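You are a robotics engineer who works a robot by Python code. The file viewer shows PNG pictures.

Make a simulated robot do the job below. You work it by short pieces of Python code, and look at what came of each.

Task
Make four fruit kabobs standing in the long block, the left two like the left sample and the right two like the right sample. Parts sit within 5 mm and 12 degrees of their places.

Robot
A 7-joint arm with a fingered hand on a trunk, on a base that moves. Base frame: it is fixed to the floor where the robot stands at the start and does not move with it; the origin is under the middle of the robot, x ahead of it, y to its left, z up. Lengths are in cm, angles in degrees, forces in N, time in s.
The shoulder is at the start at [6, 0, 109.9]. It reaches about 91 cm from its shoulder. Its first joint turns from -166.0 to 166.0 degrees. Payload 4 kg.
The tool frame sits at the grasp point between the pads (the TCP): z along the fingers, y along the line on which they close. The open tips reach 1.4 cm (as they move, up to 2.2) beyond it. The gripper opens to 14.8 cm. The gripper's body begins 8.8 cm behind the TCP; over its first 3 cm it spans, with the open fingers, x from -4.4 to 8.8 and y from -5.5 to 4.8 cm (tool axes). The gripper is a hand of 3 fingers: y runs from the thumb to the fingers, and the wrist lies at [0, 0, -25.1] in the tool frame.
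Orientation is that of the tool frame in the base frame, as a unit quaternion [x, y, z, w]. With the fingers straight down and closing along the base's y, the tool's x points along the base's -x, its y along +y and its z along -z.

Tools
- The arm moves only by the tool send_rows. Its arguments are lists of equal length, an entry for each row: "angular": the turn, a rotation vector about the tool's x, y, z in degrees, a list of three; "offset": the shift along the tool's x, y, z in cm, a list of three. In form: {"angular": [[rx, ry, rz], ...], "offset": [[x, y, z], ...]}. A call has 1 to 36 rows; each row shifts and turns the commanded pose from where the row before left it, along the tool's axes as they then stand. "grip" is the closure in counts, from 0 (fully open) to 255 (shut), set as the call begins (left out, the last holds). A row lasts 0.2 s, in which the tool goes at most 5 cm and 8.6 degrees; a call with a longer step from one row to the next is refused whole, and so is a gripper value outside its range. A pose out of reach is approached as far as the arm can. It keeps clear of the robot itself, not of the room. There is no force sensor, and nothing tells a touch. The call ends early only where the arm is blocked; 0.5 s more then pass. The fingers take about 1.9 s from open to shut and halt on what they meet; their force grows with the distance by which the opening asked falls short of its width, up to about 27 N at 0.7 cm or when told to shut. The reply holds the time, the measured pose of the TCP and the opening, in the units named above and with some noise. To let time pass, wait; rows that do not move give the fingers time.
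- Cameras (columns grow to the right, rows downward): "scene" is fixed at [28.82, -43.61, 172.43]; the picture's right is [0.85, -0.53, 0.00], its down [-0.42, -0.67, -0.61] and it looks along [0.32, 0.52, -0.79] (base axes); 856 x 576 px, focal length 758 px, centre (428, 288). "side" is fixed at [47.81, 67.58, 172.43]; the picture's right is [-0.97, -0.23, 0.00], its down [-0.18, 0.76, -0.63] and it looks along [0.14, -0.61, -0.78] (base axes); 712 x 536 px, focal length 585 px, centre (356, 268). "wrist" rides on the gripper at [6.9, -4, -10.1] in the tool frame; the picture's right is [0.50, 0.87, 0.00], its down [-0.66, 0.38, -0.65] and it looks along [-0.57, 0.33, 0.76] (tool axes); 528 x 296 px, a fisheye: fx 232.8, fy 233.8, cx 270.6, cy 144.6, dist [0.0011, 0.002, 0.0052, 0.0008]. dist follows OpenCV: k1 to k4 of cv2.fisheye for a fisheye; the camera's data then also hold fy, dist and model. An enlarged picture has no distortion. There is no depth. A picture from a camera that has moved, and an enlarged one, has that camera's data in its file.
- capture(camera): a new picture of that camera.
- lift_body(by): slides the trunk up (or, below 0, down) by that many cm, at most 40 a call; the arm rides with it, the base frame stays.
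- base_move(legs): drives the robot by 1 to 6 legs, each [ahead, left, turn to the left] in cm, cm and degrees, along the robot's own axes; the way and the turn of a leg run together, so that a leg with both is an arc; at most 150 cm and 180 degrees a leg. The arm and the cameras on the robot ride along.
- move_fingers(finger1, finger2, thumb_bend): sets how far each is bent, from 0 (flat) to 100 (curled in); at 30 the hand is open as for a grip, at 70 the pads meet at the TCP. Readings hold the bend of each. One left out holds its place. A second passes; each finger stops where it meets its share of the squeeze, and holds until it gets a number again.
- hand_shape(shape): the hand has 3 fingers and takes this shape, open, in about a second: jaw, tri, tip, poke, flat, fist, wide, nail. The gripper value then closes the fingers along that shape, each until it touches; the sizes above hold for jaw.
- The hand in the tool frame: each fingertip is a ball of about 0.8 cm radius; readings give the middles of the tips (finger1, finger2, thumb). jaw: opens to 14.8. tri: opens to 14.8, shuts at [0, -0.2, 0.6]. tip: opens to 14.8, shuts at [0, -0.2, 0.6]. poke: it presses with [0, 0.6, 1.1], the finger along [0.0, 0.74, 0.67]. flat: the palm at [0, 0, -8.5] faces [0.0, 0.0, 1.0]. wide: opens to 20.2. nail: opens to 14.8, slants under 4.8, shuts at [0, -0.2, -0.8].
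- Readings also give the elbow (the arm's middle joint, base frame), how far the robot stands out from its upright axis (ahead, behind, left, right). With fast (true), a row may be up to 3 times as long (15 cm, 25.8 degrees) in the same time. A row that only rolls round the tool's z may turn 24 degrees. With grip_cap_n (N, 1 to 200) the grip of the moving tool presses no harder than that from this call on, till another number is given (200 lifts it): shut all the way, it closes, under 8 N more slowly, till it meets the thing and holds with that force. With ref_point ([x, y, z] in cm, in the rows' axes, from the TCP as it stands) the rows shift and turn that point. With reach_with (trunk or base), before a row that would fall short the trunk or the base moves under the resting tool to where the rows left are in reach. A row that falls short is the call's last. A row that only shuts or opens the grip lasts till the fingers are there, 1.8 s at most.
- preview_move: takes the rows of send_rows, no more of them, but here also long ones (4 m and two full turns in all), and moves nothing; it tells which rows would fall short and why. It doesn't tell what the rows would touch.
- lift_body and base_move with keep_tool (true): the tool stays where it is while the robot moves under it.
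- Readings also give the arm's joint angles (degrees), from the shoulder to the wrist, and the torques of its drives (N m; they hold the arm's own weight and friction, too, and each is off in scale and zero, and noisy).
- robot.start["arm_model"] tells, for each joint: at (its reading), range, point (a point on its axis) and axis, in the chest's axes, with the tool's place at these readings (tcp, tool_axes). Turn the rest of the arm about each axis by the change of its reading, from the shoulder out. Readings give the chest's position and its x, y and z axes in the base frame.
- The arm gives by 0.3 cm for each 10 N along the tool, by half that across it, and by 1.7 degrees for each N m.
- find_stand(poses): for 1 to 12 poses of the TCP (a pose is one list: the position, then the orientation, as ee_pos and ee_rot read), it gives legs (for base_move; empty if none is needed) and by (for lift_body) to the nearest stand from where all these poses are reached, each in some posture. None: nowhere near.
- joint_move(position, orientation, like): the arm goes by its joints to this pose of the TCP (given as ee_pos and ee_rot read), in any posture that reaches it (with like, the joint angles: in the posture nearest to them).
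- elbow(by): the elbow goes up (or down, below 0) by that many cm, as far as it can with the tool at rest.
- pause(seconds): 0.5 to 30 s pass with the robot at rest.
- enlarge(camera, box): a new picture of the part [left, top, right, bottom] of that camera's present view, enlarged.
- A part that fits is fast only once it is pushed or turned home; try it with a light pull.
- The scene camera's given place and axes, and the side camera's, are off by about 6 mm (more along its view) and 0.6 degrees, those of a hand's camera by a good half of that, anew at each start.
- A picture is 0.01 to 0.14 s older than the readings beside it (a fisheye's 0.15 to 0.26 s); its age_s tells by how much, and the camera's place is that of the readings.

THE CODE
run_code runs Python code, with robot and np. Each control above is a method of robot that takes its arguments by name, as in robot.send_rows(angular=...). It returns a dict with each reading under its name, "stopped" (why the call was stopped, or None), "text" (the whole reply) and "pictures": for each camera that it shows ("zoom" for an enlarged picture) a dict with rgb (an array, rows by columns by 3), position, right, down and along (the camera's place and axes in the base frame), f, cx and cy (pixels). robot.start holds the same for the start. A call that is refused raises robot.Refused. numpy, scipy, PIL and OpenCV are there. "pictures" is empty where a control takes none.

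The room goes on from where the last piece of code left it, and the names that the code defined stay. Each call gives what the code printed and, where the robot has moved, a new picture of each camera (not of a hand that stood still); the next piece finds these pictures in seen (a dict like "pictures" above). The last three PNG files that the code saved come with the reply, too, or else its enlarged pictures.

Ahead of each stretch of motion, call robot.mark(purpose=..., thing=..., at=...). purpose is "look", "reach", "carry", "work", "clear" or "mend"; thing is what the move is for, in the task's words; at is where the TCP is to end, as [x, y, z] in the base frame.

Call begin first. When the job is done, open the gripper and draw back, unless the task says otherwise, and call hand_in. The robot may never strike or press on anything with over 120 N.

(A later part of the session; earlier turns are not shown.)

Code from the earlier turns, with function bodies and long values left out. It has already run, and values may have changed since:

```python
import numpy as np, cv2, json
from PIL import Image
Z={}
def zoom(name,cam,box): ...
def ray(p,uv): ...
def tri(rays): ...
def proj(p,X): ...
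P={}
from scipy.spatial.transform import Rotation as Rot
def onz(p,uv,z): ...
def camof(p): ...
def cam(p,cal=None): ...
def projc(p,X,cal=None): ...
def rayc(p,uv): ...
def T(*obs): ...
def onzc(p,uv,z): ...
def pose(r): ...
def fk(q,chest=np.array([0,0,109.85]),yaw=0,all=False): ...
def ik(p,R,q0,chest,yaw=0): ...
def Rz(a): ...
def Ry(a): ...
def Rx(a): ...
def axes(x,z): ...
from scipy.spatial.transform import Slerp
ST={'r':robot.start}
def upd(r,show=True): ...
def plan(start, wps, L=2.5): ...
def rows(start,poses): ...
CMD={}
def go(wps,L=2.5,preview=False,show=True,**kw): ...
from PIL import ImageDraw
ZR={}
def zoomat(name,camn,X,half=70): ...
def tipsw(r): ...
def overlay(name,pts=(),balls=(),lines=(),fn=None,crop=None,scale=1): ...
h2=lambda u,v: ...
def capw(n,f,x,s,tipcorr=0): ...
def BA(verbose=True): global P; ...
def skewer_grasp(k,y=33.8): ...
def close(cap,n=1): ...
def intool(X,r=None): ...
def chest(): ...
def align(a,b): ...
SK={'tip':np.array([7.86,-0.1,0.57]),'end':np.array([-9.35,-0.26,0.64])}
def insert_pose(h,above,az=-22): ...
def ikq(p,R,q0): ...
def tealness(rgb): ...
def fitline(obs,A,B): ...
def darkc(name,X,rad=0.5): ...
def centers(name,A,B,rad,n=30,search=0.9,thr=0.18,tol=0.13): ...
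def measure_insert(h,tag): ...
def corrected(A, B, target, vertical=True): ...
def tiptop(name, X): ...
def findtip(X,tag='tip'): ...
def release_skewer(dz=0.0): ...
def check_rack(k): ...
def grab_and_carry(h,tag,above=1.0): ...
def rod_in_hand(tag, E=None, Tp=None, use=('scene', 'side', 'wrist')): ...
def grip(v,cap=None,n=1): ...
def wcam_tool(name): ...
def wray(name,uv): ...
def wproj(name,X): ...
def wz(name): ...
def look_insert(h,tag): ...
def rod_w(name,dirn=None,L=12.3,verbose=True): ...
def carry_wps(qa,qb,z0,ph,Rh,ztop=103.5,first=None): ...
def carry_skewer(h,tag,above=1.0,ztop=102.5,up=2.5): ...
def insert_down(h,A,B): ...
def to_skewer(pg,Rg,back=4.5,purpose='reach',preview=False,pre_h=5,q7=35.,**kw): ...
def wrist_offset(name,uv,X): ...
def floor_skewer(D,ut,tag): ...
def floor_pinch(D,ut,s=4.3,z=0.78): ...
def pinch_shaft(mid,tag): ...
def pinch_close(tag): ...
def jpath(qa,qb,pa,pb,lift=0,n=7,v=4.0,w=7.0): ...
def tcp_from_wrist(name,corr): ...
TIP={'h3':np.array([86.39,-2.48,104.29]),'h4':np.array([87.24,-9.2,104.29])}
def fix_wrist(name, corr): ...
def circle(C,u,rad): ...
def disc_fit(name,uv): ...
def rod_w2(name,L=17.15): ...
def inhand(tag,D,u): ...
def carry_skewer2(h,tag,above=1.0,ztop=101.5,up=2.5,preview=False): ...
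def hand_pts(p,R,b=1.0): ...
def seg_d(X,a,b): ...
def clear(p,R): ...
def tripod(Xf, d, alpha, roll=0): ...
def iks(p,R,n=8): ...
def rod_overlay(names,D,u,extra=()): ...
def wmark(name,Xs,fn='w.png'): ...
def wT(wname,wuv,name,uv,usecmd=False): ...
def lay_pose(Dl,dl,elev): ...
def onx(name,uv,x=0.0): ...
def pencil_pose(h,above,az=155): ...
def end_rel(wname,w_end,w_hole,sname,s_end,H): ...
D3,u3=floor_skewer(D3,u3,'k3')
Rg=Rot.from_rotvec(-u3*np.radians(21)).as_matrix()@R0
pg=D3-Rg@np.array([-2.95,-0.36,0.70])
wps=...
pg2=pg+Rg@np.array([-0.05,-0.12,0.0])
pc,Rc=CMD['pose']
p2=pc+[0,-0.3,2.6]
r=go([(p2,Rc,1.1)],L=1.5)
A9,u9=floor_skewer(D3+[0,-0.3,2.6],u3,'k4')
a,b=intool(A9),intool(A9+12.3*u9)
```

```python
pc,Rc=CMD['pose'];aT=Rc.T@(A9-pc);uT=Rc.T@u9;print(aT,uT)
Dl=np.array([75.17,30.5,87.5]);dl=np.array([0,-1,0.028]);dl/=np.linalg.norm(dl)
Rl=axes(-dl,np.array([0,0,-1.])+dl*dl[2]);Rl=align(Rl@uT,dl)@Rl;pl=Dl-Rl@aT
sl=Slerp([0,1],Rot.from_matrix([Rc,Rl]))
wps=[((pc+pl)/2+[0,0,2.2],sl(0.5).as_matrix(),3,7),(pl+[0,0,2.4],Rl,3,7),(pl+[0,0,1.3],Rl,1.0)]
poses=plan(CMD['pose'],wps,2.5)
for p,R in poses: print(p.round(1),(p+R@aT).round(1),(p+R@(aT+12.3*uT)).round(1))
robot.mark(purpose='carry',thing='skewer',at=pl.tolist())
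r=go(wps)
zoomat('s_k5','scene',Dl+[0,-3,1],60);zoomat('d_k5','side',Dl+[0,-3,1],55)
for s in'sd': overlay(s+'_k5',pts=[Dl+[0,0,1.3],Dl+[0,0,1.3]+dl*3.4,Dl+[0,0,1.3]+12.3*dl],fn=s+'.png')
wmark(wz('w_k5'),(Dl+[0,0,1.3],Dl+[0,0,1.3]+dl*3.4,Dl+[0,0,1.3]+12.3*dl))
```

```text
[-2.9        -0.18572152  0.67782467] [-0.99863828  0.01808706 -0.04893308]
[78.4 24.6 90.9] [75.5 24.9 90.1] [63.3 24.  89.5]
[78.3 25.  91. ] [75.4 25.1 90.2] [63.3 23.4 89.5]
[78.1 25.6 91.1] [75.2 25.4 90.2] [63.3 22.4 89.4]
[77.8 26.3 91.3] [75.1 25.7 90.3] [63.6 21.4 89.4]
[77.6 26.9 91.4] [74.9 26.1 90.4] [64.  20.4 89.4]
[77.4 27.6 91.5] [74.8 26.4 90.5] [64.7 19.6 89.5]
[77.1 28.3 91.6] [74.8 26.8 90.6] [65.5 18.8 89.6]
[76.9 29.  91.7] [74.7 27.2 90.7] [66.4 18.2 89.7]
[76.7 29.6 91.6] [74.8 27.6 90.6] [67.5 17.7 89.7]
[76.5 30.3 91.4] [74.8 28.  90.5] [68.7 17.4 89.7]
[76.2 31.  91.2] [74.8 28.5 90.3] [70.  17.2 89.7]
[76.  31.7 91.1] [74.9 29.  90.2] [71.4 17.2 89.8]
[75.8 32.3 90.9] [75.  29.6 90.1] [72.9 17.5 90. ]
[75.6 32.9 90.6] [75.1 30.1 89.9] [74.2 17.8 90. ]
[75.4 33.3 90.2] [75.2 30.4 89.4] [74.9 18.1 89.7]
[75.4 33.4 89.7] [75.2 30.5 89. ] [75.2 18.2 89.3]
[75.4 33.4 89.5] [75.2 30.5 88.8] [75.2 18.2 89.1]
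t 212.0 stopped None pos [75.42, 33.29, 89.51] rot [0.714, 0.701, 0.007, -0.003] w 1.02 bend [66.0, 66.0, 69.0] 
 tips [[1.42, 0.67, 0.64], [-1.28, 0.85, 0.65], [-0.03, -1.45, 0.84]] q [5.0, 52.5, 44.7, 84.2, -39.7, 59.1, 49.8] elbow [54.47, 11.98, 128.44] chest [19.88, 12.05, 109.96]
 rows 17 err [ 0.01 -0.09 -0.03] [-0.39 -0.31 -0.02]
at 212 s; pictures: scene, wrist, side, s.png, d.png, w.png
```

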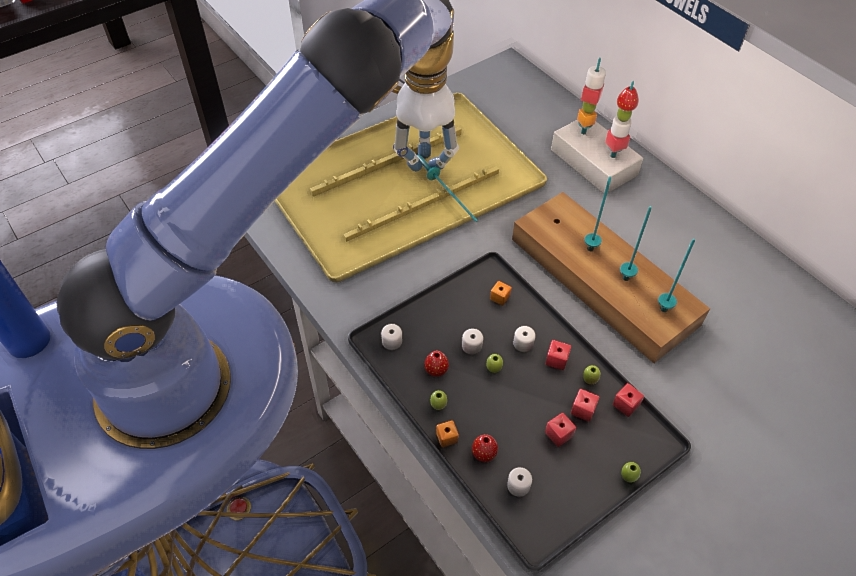

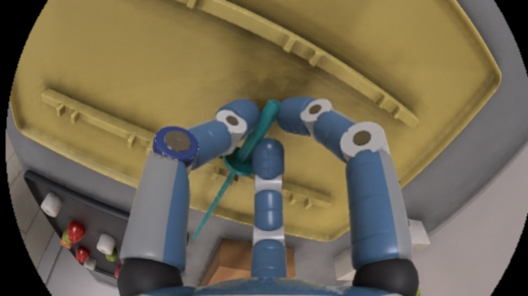

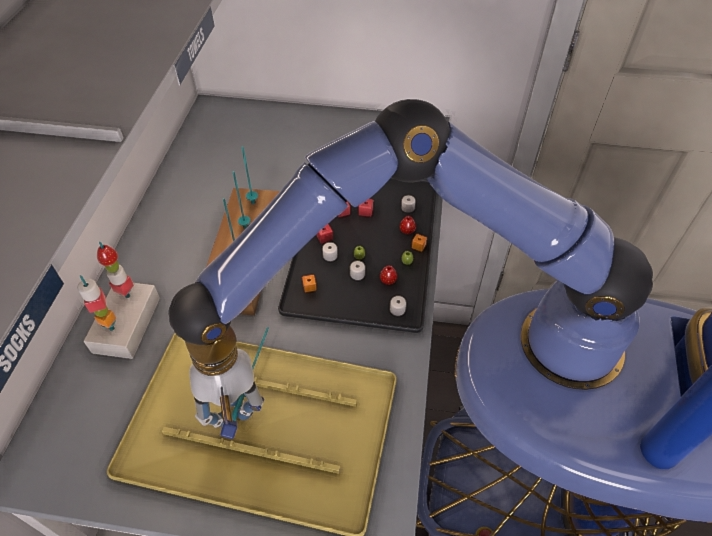

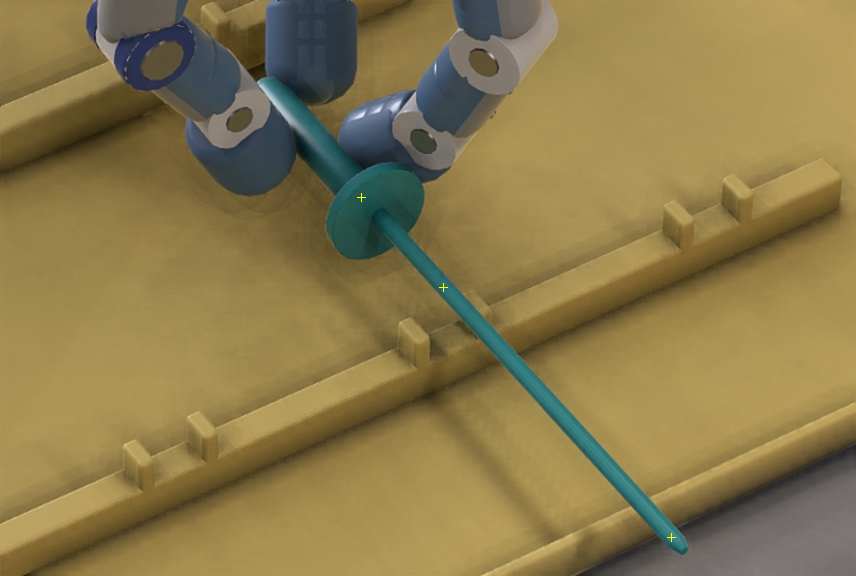

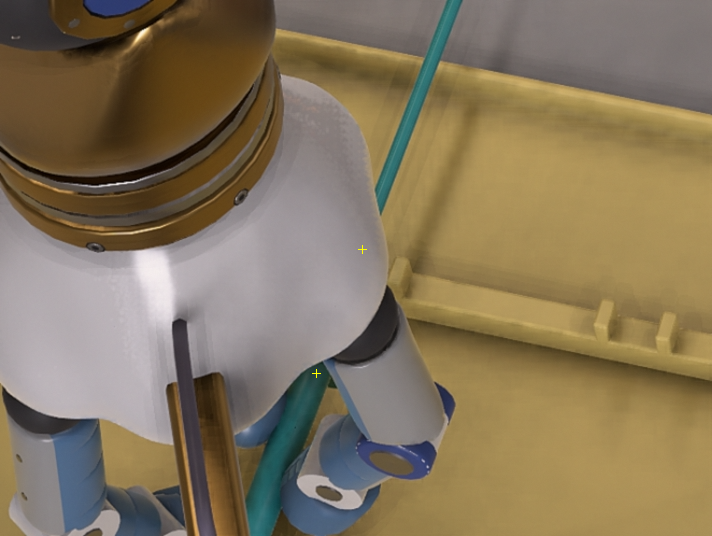

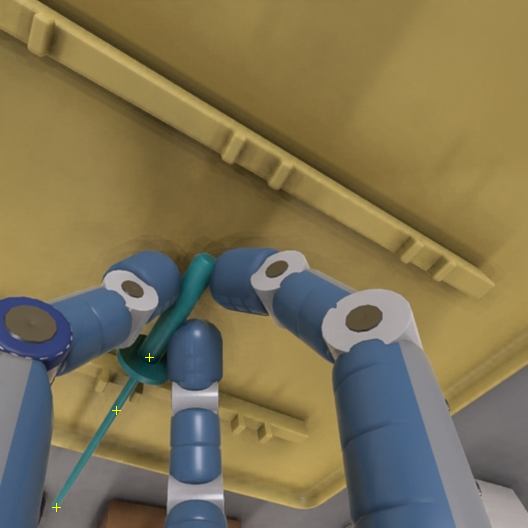

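```python
pc,Rc=CMD['pose'];p2=pc+[0,0.4,-1.22]
r=go([(p2,Rc,0.7)],L=1.3)
robot.mark(purpose='clear',thing='skewer',at=(p2+[0,0,3]).tolist())
r=grip(216)
zoomat('s_k6','scene',Dl+[0,-3.5,0],66);overlay('s_k6',pts=[Dl,Dl-4.8*dl,Dl+12.3*dl],fn='s.png')
pg,Rg,_,_=tripod(Dl-dl*1.6,-dl,43);pg=pg+[-0.05,0,0.25]
pc,Rc=CMD['pose'];pre=pg+[0,0.1,2.2];sl=Slerp([0,1],Rot.from_matrix([Rc,Rg]))
wps=[(pc+[0,0,3],sl(0.03).as_matrix(),1.7),(pre+[0,0.5,2.2],sl(0.6).as_matrix(),3,7.8),(pre+[0,0,1.0],Rg,3,7.8),(pre,Rg,1.5)]
robot.mark(purpose='reach',thing='skewer',at=pg.tolist())
r=go(wps,L=2,grip=222)
zoomat('d_k6','side',Dl+[0,-1,0],60);overlay('d_k6',pts=[Dl,Dl-4.8*dl,Dl+12.3*dl],fn='d.png')
wmark(wz('w_k6'),(Dl,Dl-4.8*dl))
```

```text
t 212.9 stopped None pos [75.36, 33.58, 88.24] rot [0.714, 0.7, 0.007, -0.004] w 1.02 bend [66.0, 66.0, 69.0] 
 tips [[1.42, 0.67, 0.64], [-1.28, 0.85, 0.65], [-0.03, -1.45, 0.84]] q [4.1, 53.7, 43.8, 84.2, -40.2, 57.9, 50.5] elbow [54.64, 12.63, 127.52] chest [19.87, 12.05, 109.96]
 rows 3 err [-0.05 -0.2  -0.08] [-0.31 -0.22 -0.1 ]
t 214.1 stopped None pos [75.36, 33.59, 88.26] rot [0.714, 0.7, 0.008, -0.004] w 2.33 bend [63.0, 63.0, 64.0] 
 tips [[1.76, 1.0, 0.64], [-1.82, 1.1, 0.6], [0.0, -2.12, 0.61]] q [4.1, 53.6, 43.8, 84.3, -40.2, 57.8, 50.5] elbow [54.3, 12.8, 127.9] chest [19.87, 12.05, 109.96]
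t 218.0 stopped None pos [75.31, 32.05, 90.69] rot [0.923, 0.0, 0.0, -0.385] w 1.97 bend [65.0, 65.0, 65.0] 
 tips [[1.53, 0.9, 0.59], [-1.46, 0.8, 0.63], [-0.01, -1.69, 0.68]] q [32.3, 58.4, 51.2, 96.4, 6.0, 37.7, 86.0] elbow [52.86, -1.42, 125.52] chest [19.87, 12.04, 109.93]
 rows 17 err [ 0.19 -0.15  0.18] [-0.11  0.    0.  ]
at 218 s; pictures: scene, wrist, side, s.png, d.png, w.png
```

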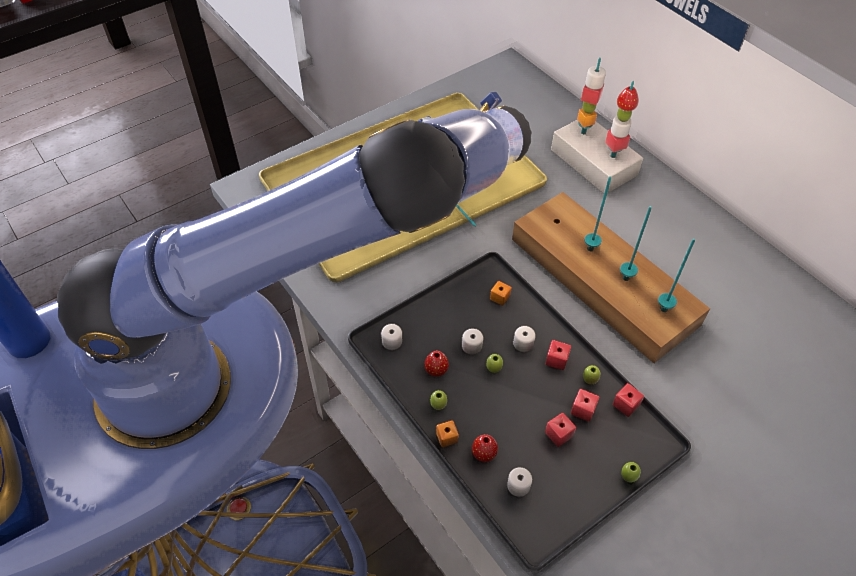

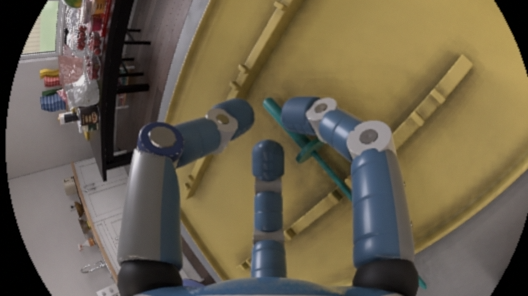

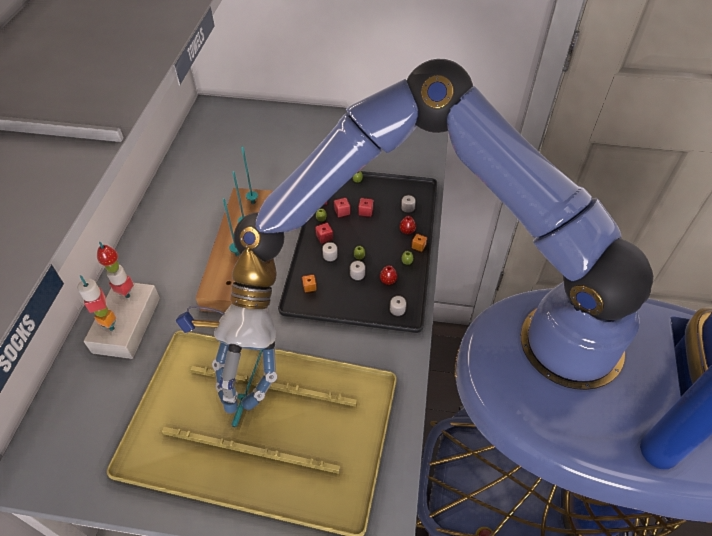

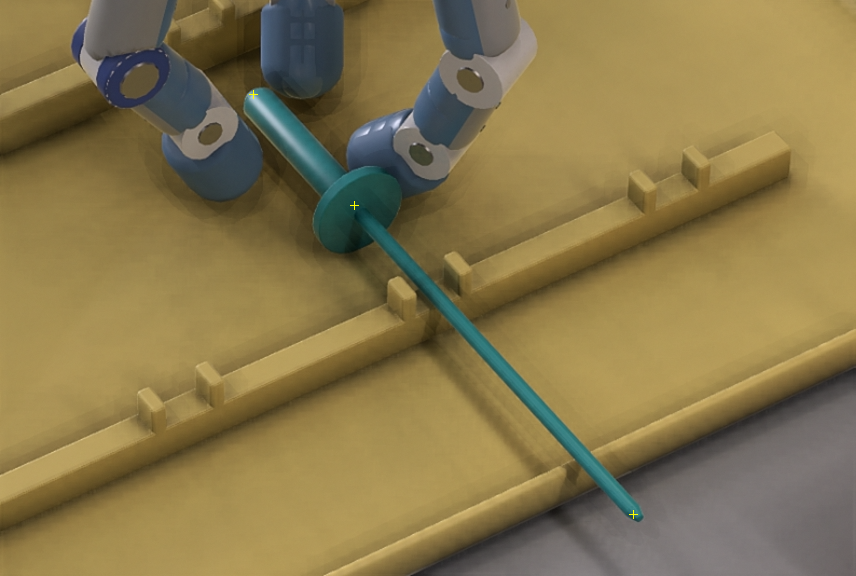

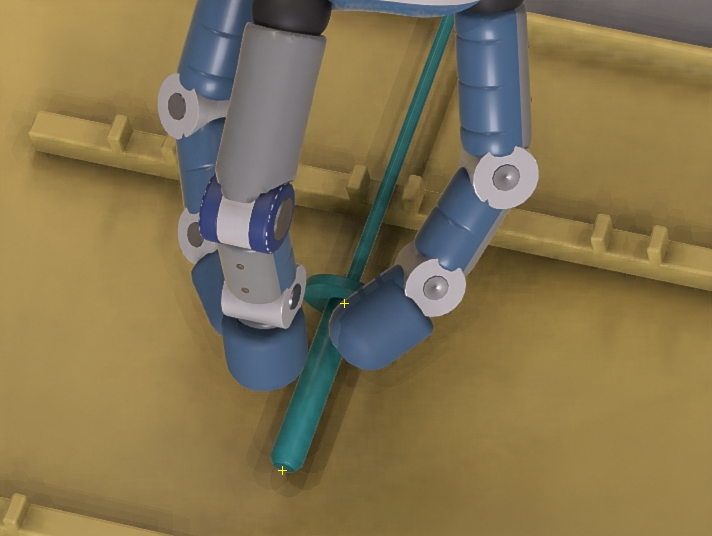

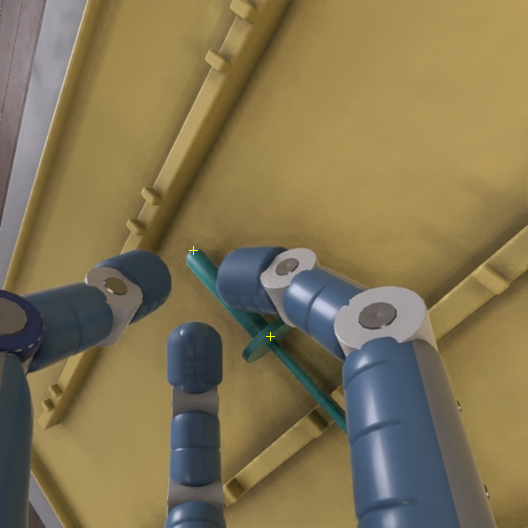

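```python
pg2=pg+[-0.08,-0.12,-0.03]
r=go([(pg2,Rg,0.9)],L=1.4,grip=224);print(r['joint torques'])
wz('w_k7');im=Image.fromarray(Z['w_k7']['rgb']);d=ImageDraw.Draw(im);d.line([100,172,300,434],fill='yellow');d.ellipse([231,343,237,349],outline='red');im.save('w.png')
zoomat('d_t5','side',Dl+[0,-0.5,0.5],40);Image.fromarray(Z['d_t5']['rgb']).save('d.png')
```

```text
t 219.3 stopped None pos [75.03, 31.95, 88.39] rot [0.923, 0.001, 0.0, -0.385] w 1.95 bend [65.0, 65.0, 65.0] 
 tips [[1.53, 0.9, 0.59], [-1.46, 0.8, 0.63], [-0.01, -1.69, 0.68]] q [32.0, 60.8, 50.0, 96.3, 5.5, 36.1, 84.2] elbow [53.37, -1.91, 124.25] chest [19.87, 12.04, 109.93]
 rows 4 err [-0.01 -0.03  0.11] [-0.11 -0.04  0.11]
[-0.34, -14.46, 4.56, -3.26, 0.47, 0.0, -0.07]
at 219 s; pictures: scene, wrist, side, w.png, d.png
```

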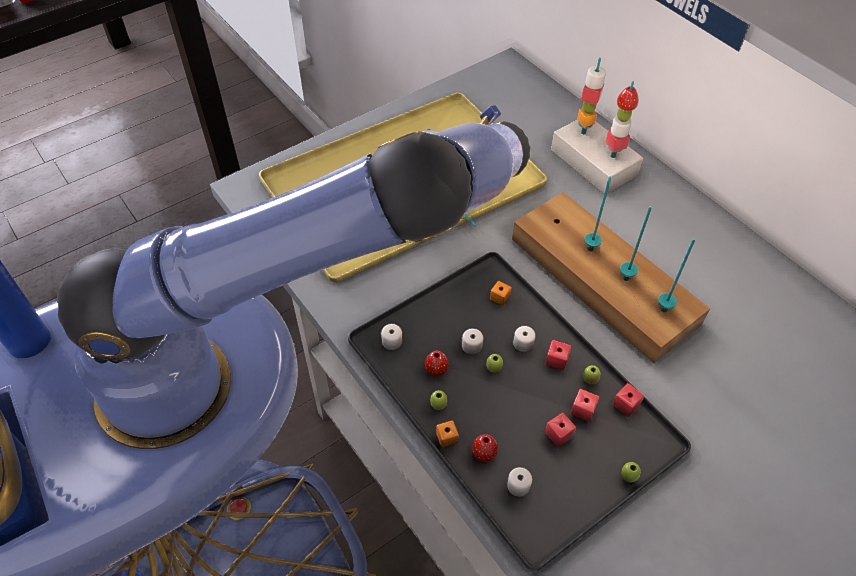

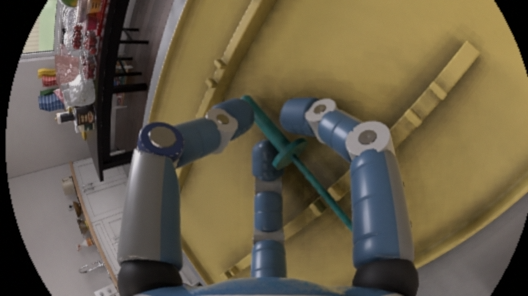

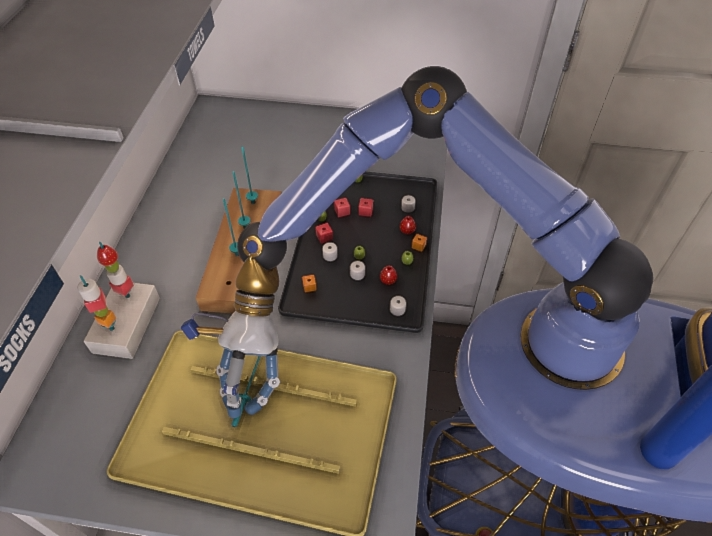

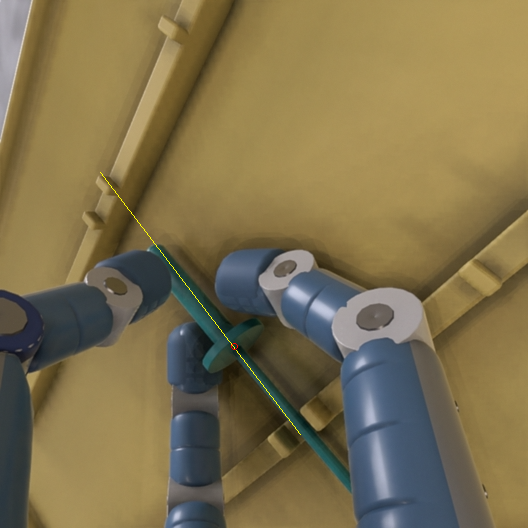

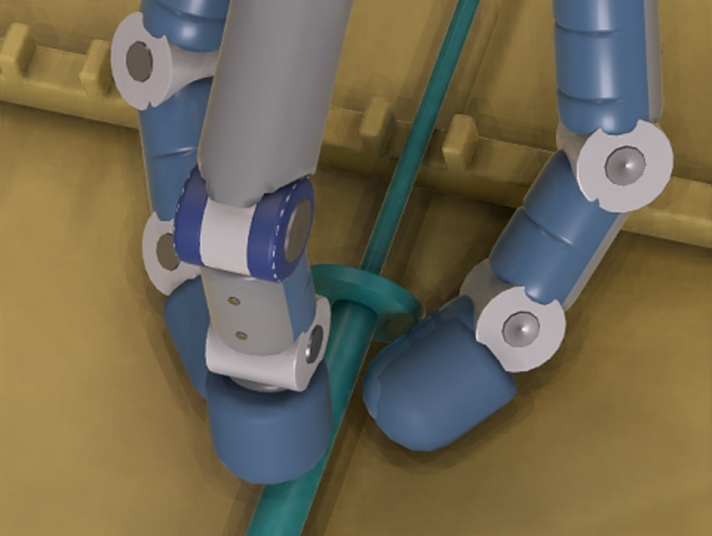

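```python
r=grip(255,5);r=upd(robot.pause(seconds=0.5));wz('w_k8');Image.fromarray(Z['w_k8']['rgb']).save('w.png')
SK['end']=np.array([0.12,-1.0,3.66]);uu=np.array([0,0.455,-0.89]);SK['tip']=SK['end']+17.25*uu
ph,Rh=pencil_pose(P['h1'],1.1);print(ph,clear(ph,Rh))
pc,Rc=CMD['pose'];sl=Slerp([0,1],Rot.from_matrix([Rc,Rh]))
wps=[(pc+[0,0,2.5],Rc,1.3),(pc+[1.5,-2,6.5],sl(0.2).as_matrix(),3,7),(np.array([80.5,19,98.5]),sl(0.75).as_matrix(),4,7),(ph+[-0.7,1.2,2.2],Rh,4,7),(ph,Rh,1.8)]
poses=go(wps,preview=True)
for p,R in poses[::2]: print(p.round(1),(p+R@SK['end']).round(1),(p+R@SK['tip']).round(1),(p-25.1*R[:,2]).round(1),{k:float(v) for k,v in clear(p,R).items()})
```

```text
t 220.8 stopped None pos [75.03, 31.97, 88.35] rot [0.923, 0.0, 0.0, -0.385] w 0.61 bend [69.0, 69.0, 69.0] 
 tips [[1.06, 0.33, 0.52], [-0.99, 0.34, 0.55], [-0.07, -0.73, 0.45]] q [31.9, 60.9, 50.0, 96.3, 5.5, 36.1, 84.2] elbow [53.37, -1.91, 124.25] chest [19.87, 12.04, 109.93]
t 221.3 stopped None pos [75.03, 31.96, 88.35] rot [0.923, 0.0, 0.0, -0.385] w 0.61 bend [69.0, 69.0, 69.0] 
 tips [[1.06, 0.33, 0.52], [-0.99, 0.34, 0.55], [-0.07, -0.73, 0.45]] q [31.9, 60.9, 50.0, 96.3, 5.5, 36.1, 84.2] elbow [53.37, -1.91, 124.25] chest [19.87, 12.04, 109.93]
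[83.98330487 11.24584063 94.89453195] {'h3': np.float64(8.9), 'h4': np.float64(15.5), 'h2': np.float64(2.8), 'smp': np.float64(12.2), 'z': np.float64(92.4)}
20 rows: every row is in reach
fingertips at the last pose, as now bent (base frame): [[85.0, 11.8, 94.7], [84.2, 10.0, 94.6], [83.6, 11.4, 94.3]]
[75.  32.  88.5] [75.2 35.3 86.7] [75.2 18.8 91.9] [ 75.   14.1 106.2] {'h3': 16.2, 'h4': 22.4, 'h2': 10.6, 'smp': 14.4, 'z': 86.4}
[75.2 31.8 90.5] [75.2 35.1 88.6] [75.4 18.8 94. ] [ 75.2  14.3 108.4] {'h3': 16.6, 'h4': 22.7, 'h2': 11.0, 'smp': 14.4, 'z': 88.3}
[76.  30.7 93.2] [75.9 33.8 90.9] [77.3 18.3 98.4] [ 76.3  15.5 113.2] {'h3': 18.5, 'h4': 24.5, 'h2': 13.0, 'smp': 14.3, 'z': 91.0}
[77.  28.6 95.2] [76.8 31.2 92.4] [ 79.3  17.4 102.5] [ 77.1  16.8 117.3] {'h3': 21.0, 'h4': 26.8, 'h2': 15.2, 'smp': 14.9, 'z': 93.0}
[78.1 25.8 96.2] [77.8 27.9 93. ] [ 81.   16.3 105.4] [ 77.2  17.6 119.9] {'h3': 21.1, 'h4': 27.7, 'h2': 14.7, 'smp': 14.7, 'z': 94.0}
[79.1 22.9 97.2] [78.9 24.4 93.7] [ 82.2  15.4 108.1] [ 76.6  18.4 121.7] {'h3': 20.3, 'h4': 26.9, 'h2': 13.8, 'smp': 14.0, 'z': 95.2}
[80.1 20.  98.1] [80.2 21.  94.4] [ 82.9  14.8 110.3] [ 75.5  19.  122.7] {'h3': 17.9, 'h4': 24.4, 'h2': 11.6, 'smp': 13.7, 'z': 96.3}
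[81.5 16.6 98. ] [81.9 17.  94.2] [ 83.5  13.8 111.1] [ 74.3  18.7 121.9] {'h3': 14.4, 'h4': 20.9, 'h2': 8.2, 'smp': 13.4, 'z': 95.9}
[83.  13.1 96.9] [83.7 13.  93.2] [ 84.1  12.4 110.4] [ 73.3  17.4 119.7] {'h3': 10.9, 'h4': 17.5, 'h2': 4.7, 'smp': 12.7, 'z': 94.5}
[83.9 11.4 95.2] [84.6 11.2 91.5] [ 84.6  11.2 108.7] [ 73.5  16.2 117.6] {'h3': 9.1, 'h4': 15.7, 'h2': 3.0, 'smp': 12.2, 'z': 92.8}
at 221 s; pictures: scene, wrist, side, w.png
```

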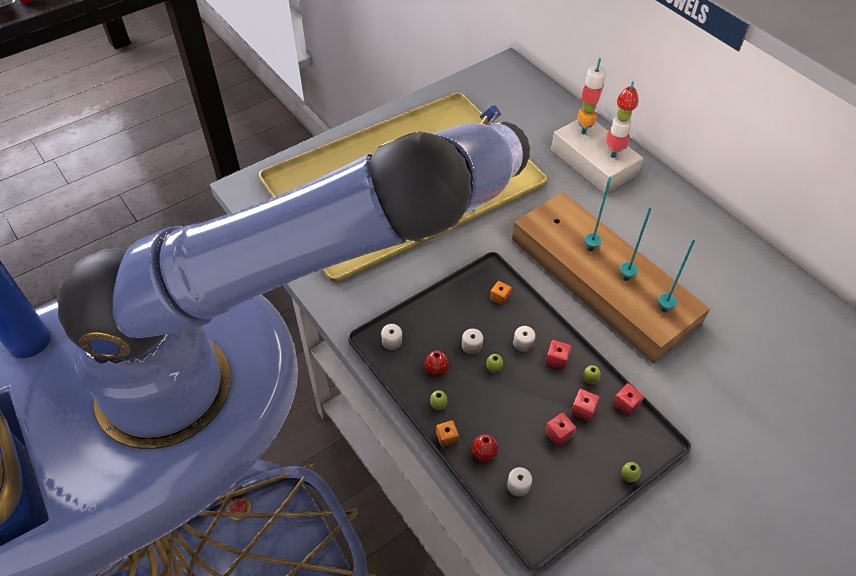

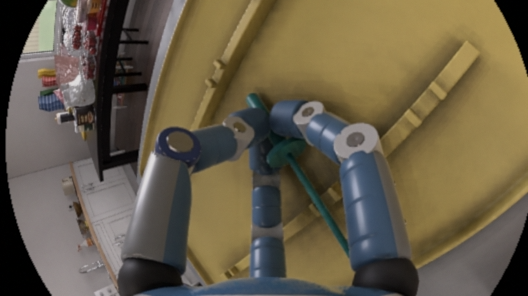

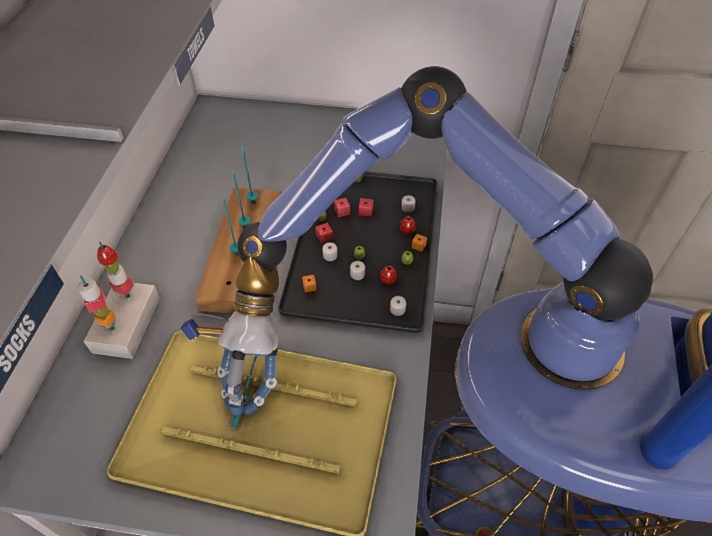

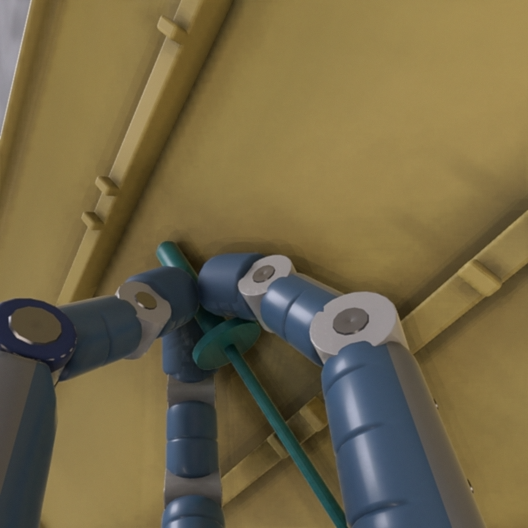

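```python
robot.mark(purpose='carry',thing='skewer',at=ph.tolist())
r=go(wps)
p,R=pose(r);E=p+R@SK['end'];Tp=p+R@SK['tip']
zoomat('s_i','scene',E+[0,0,8],100);zoomat('d_i','side',E+[0,0,8],80)
zoomat('s_e','scene',P['h1']+[0,0,1],36);zoom('w_e','wrist',[215,55,295,135]);ZR['w_e']=ST['r']
a=overlay('s_i',pts=[E,Tp]).crop((300,0,650,576));b=overlay('d_i',pts=[E,Tp]).crop((180,0,530,536))
im=Image.new('RGB',(700,576));im.paste(a,(0,0));im.paste(b,(350,0));im.save('sd.png')
overlay('s_e',pts=[P['h1']],fn='s.png');wmark('w_e',(P['h1'],))
```

```text
t 225.8 stopped None pos [83.9, 11.14, 95.02] rot [0.82, 0.522, 0.125, 0.198] w 0.5 bend [69.0, 69.0, 69.0] 
 tips [[1.06, 0.33, 0.52], [-0.99, 0.46, 0.46], [-0.03, -0.8, 0.54]] q [15.5, 35.8, 27.1, 98.8, -54.3, 35.5, 70.8] elbow [47.88, 7.67, 135.17] chest [19.86, 12.04, 109.95]
 rows 20 err [-0.08 -0.11  0.13] [-0.09  0.03 -0.06]
at 226 s; pictures: scene, wrist, side, sd.png, s.png, w.png
```

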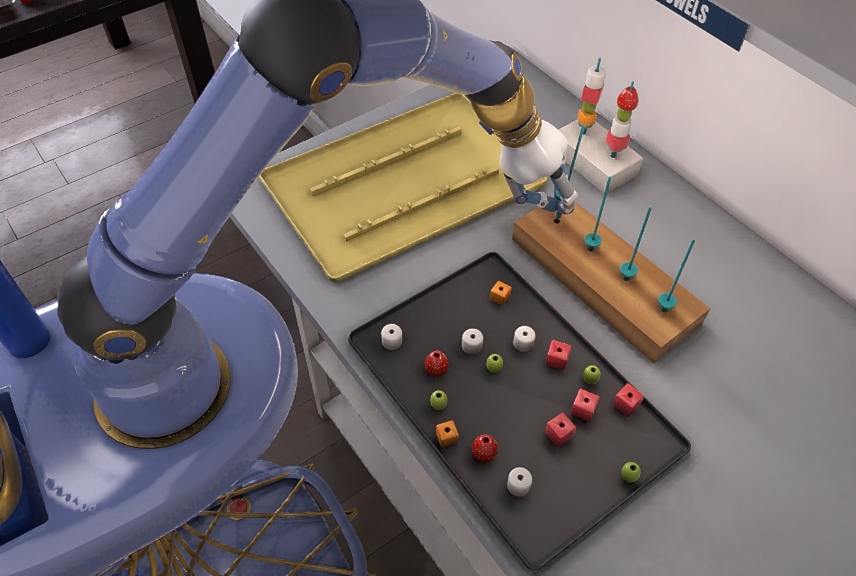

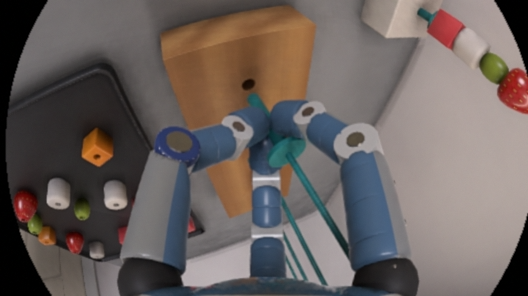

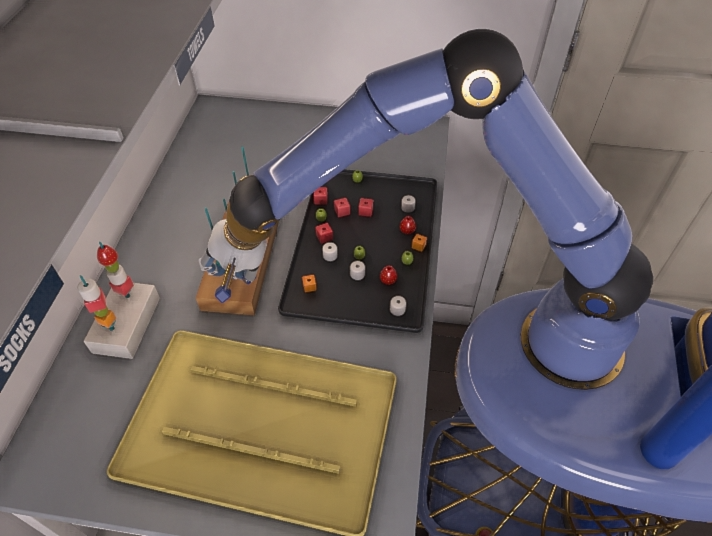

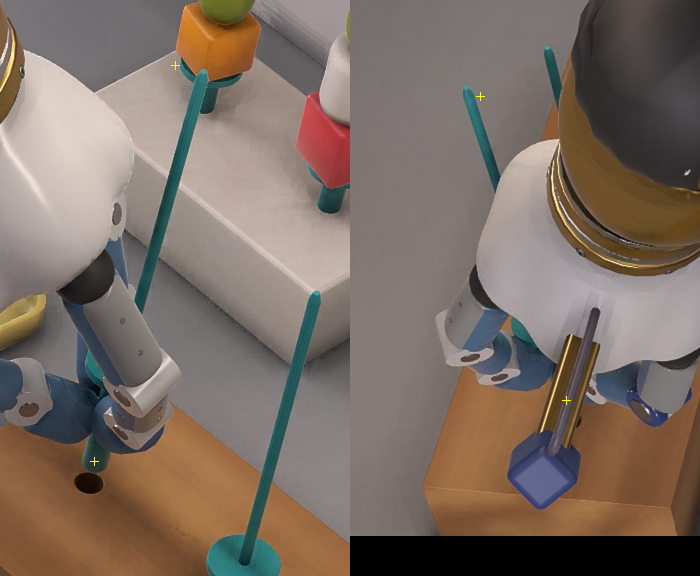

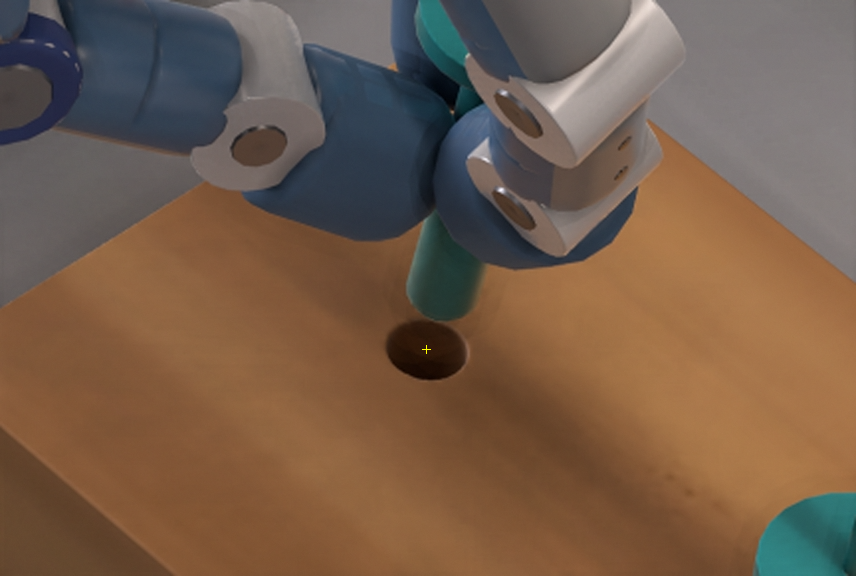

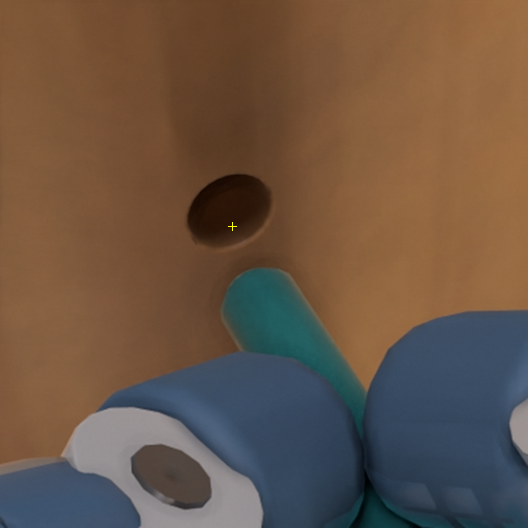

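```python
B,e=T(('s_i',(504,71)),('d_i',(297,89)));print(B,e)
A=end_rel('w_e',(256,297),(230,212),'s_e',(441,296),P['h1']);A2=onzc(Z['s_e'],(441,296),B[2]-17.22);print(np.linalg.norm(B-A),A2)
A=(A+A2)/2
p2,R2=corrected(A,B,P['h1']+[0,0,0.3])
r=go([(p2,R2,0.7,2)],L=1.3)
zoomat('s_e','scene',P['h1']+[0,0,0.8],36);zoom('w_e','wrist',[215,55,295,135]);ZR['w_e']=ST['r']
overlay('s_e',pts=[P['h1'],P['h1']+[0,0,0.3]],fn='s.png');wmark('w_e',(P['h1'],P['h1']+[0,0,0.3]))
```

```text
[ 85.40963371  10.49598297 108.31489695] [np.float64(0.02232717068398917), np.float64(0.022327170683948936)]
cam shift [-0.   -0.13  0.1 ] end [84.59 10.84 91.3 ] [0. 0.] rel [-0.14 -0.19  1.22]
17.039337487804072 [84.73910956 10.97494663 91.09489695]
t 226.8 stopped None pos [83.97, 11.38, 94.07] rot [0.815, 0.52, 0.135, 0.218] w 0.42 bend [68.0, 69.0, 69.0] 
 tips [[0.99, 0.46, 0.59], [-0.99, 0.46, 0.46], [0.02, -0.79, 0.51]] q [11.7, 35.3, 23.0, 101.4, -59.9, 32.2, 78.0] elbow [47.96, 9.18, 135.32] chest [19.87, 12.04, 109.95]
 rows 3 err [ 0.08 -0.07  0.03] [-0.08  0.26 -0.02]
at 227 s; pictures: scene, wrist, side, s.png, w.png
```

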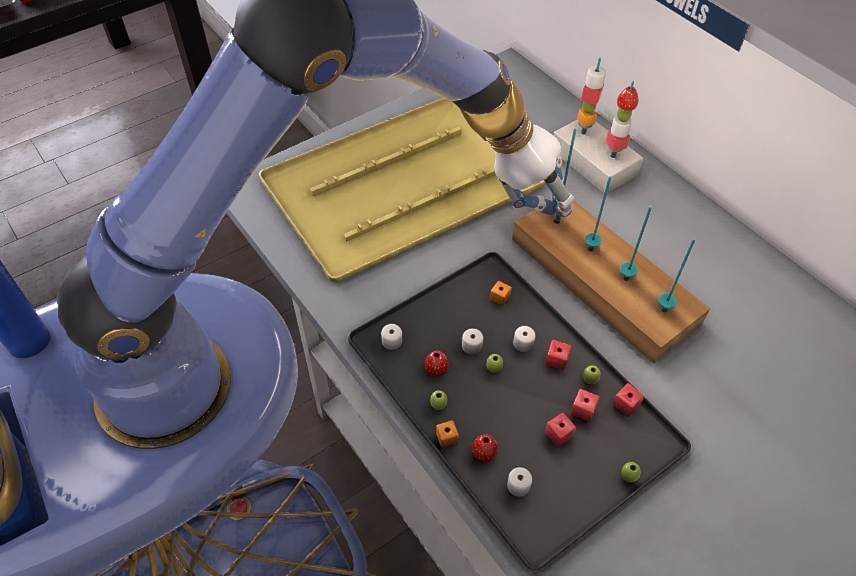

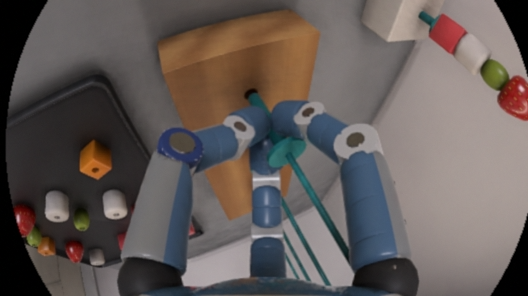

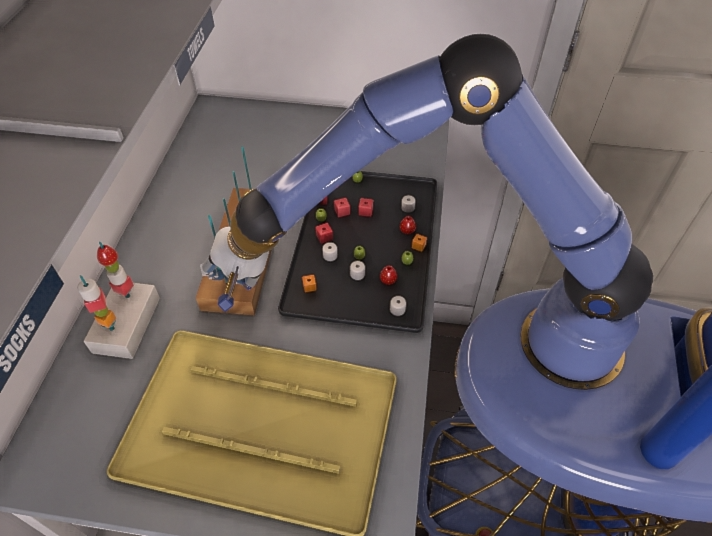

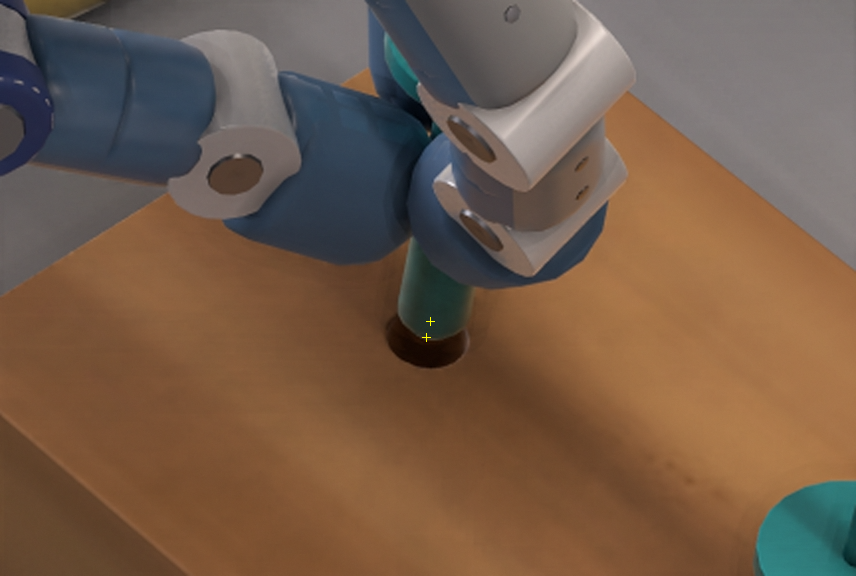

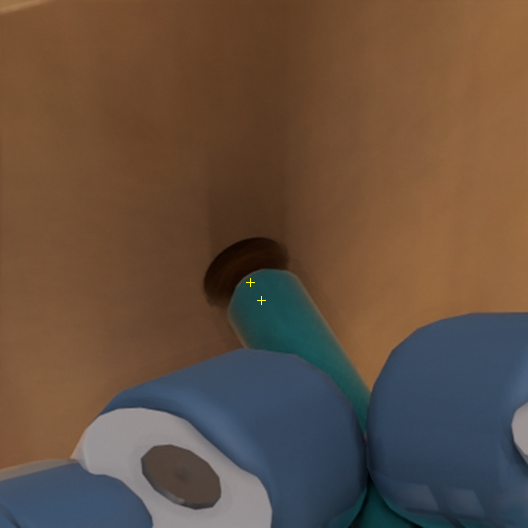

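```python
pc,Rc=CMD['pose'];dd=np.array([-0.03,0.02,0]);p2=pc+dd+[0,0,-2.1]
robot.mark(purpose='carry',thing='skewer',at=p2.tolist());print(ST['r']['joint torques'])
r=go([(pc+dd+[0,0,-0.7],Rc,0.4),(p2,Rc,0.6)],L=1.3);print(r['joint torques'])
zoomat('s_e','scene',P['h1']+[0,0,0.8],36);overlay('s_e',pts=[P['h1']],fn='s0.png')
wz('w_i');Image.fromarray(Z['w_i']['rgb']).save('w.png')
```

```text
[0.17, -14.5, 1.06, -5.29, -0.25, -0.01, -0.04]
t 228.5 stopped None pos [83.86, 11.36, 91.91] rot [0.815, 0.52, 0.135, 0.218] w 0.42 bend [68.0, 69.0, 70.0] 
 tips [[0.99, 0.46, 0.59], [-0.97, 0.5, 0.58], [0.02, -0.79, 0.51]] q [10.6, 37.3, 21.6, 102.0, -63.6, 30.5, 82.0] elbow [49.01, 9.09, 134.34] chest [20.02, 12.17, 109.75]
 rows 6 err [-0.   -0.11 -0.03] [-0.08  0.26 -0.02]
[-0.16, -15.22, 0.86, -5.04, -0.28, -0.04, -0.08]
at 228 s; pictures: scene, wrist, side, s0.png, w.png
```

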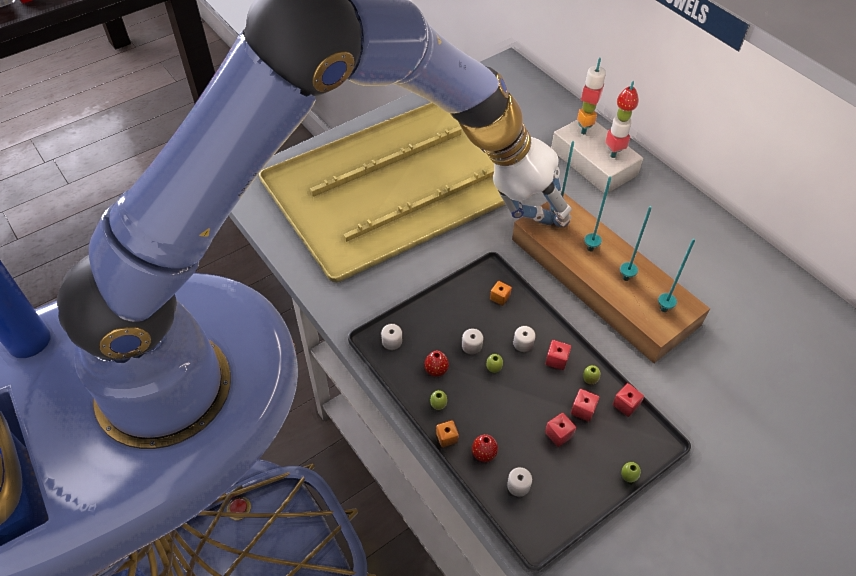

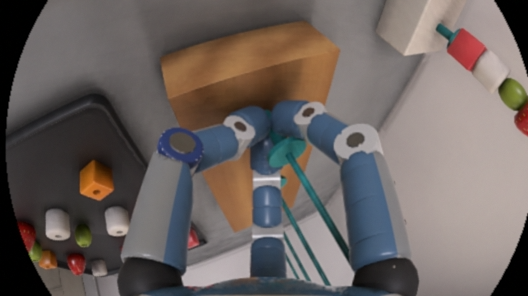

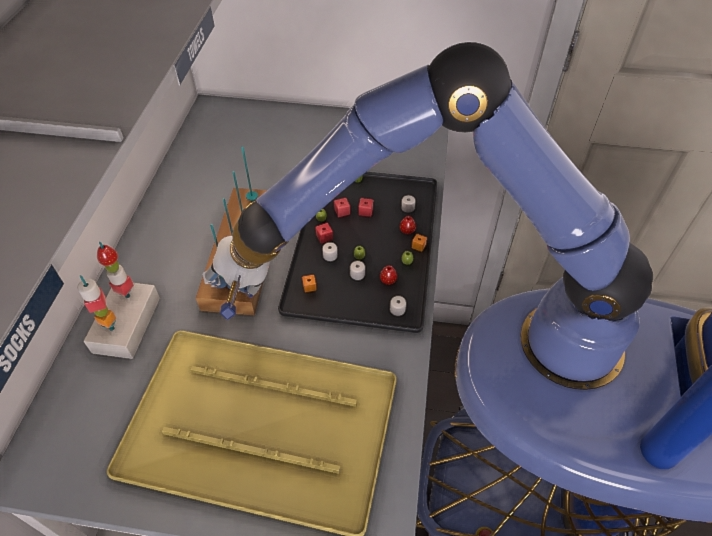

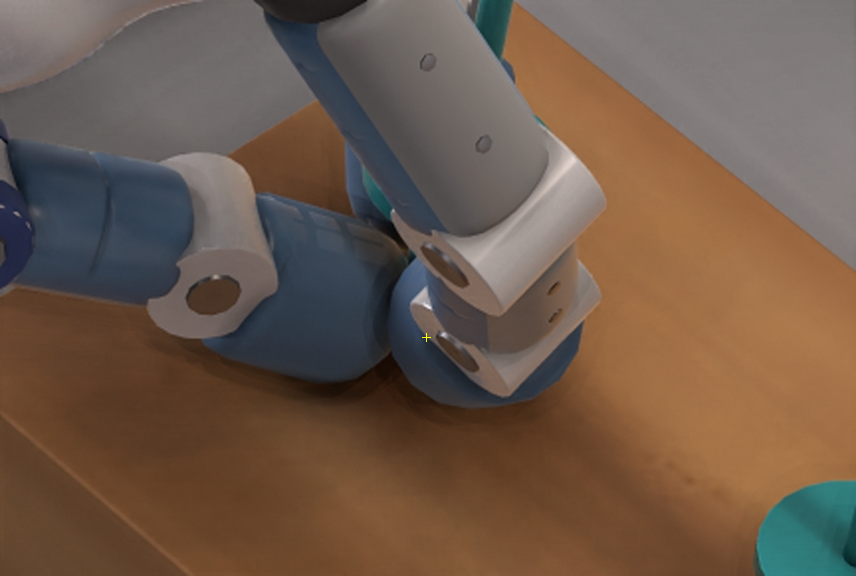

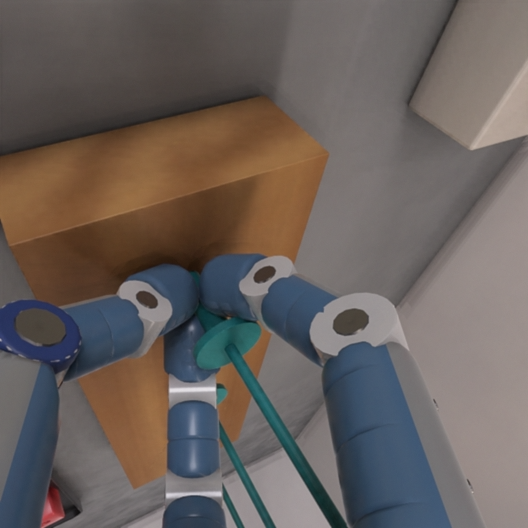

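```python
pc,Rc=CMD['pose'];robot.mark(purpose='clear',thing='skewer',at=(pc+[-4,2,3.5]).tolist())
r=upd(robot.move_fingers(finger1=59,finger2=59,thumb_bend=67));r=upd(robot.pause(seconds=0.7));print(r['joint torques'])
zoomat('s_i','scene',P['h1']+[0,0,8],100);zoomat('d_i','side',P['h1']+[0,0,8],80)
for s in'sd': overlay(s+'_i',pts=[P['h1']+[0,0,14.21]],fn=s+'.png')
wz('w_i');Image.fromarray(Z['w_i']['rgb']).save('w.png')
```

```text
t 229.7 stopped None pos [83.88, 11.34, 92.09] rot [0.815, 0.52, 0.135, 0.218] w 1.0 bend [65.0, 65.0, 67.0] 
 tips [[1.68, 0.82, 0.56], [-1.5, 0.71, 0.65], [-0.04, -1.2, 0.5]] q [10.7, 37.3, 21.7, 101.9, -63.6, 30.5, 82.0] elbow [49.01, 9.09, 134.34] chest [20.01, 12.17, 109.76]
t 230.4 stopped None pos [83.85, 11.47, 92.14] rot [0.815, 0.52, 0.135, 0.218] w 1.35 bend [63.0, 63.0, 68.0] 
 tips [[1.95, 1.04, 0.58], [-1.9, 0.96, 0.56], [0.0, -1.12, 0.5]] q [10.7, 37.2, 21.7, 102.0, -63.5, 30.6, 81.9] elbow [48.82, 9.05, 134.57] chest [19.98, 12.18, 109.76]
[0.54, -13.46, 0.72, -4.64, -0.17, -0.02, -0.08]
at 231 s; pictures: scene, wrist, side, s.png, d.png, w.png
```

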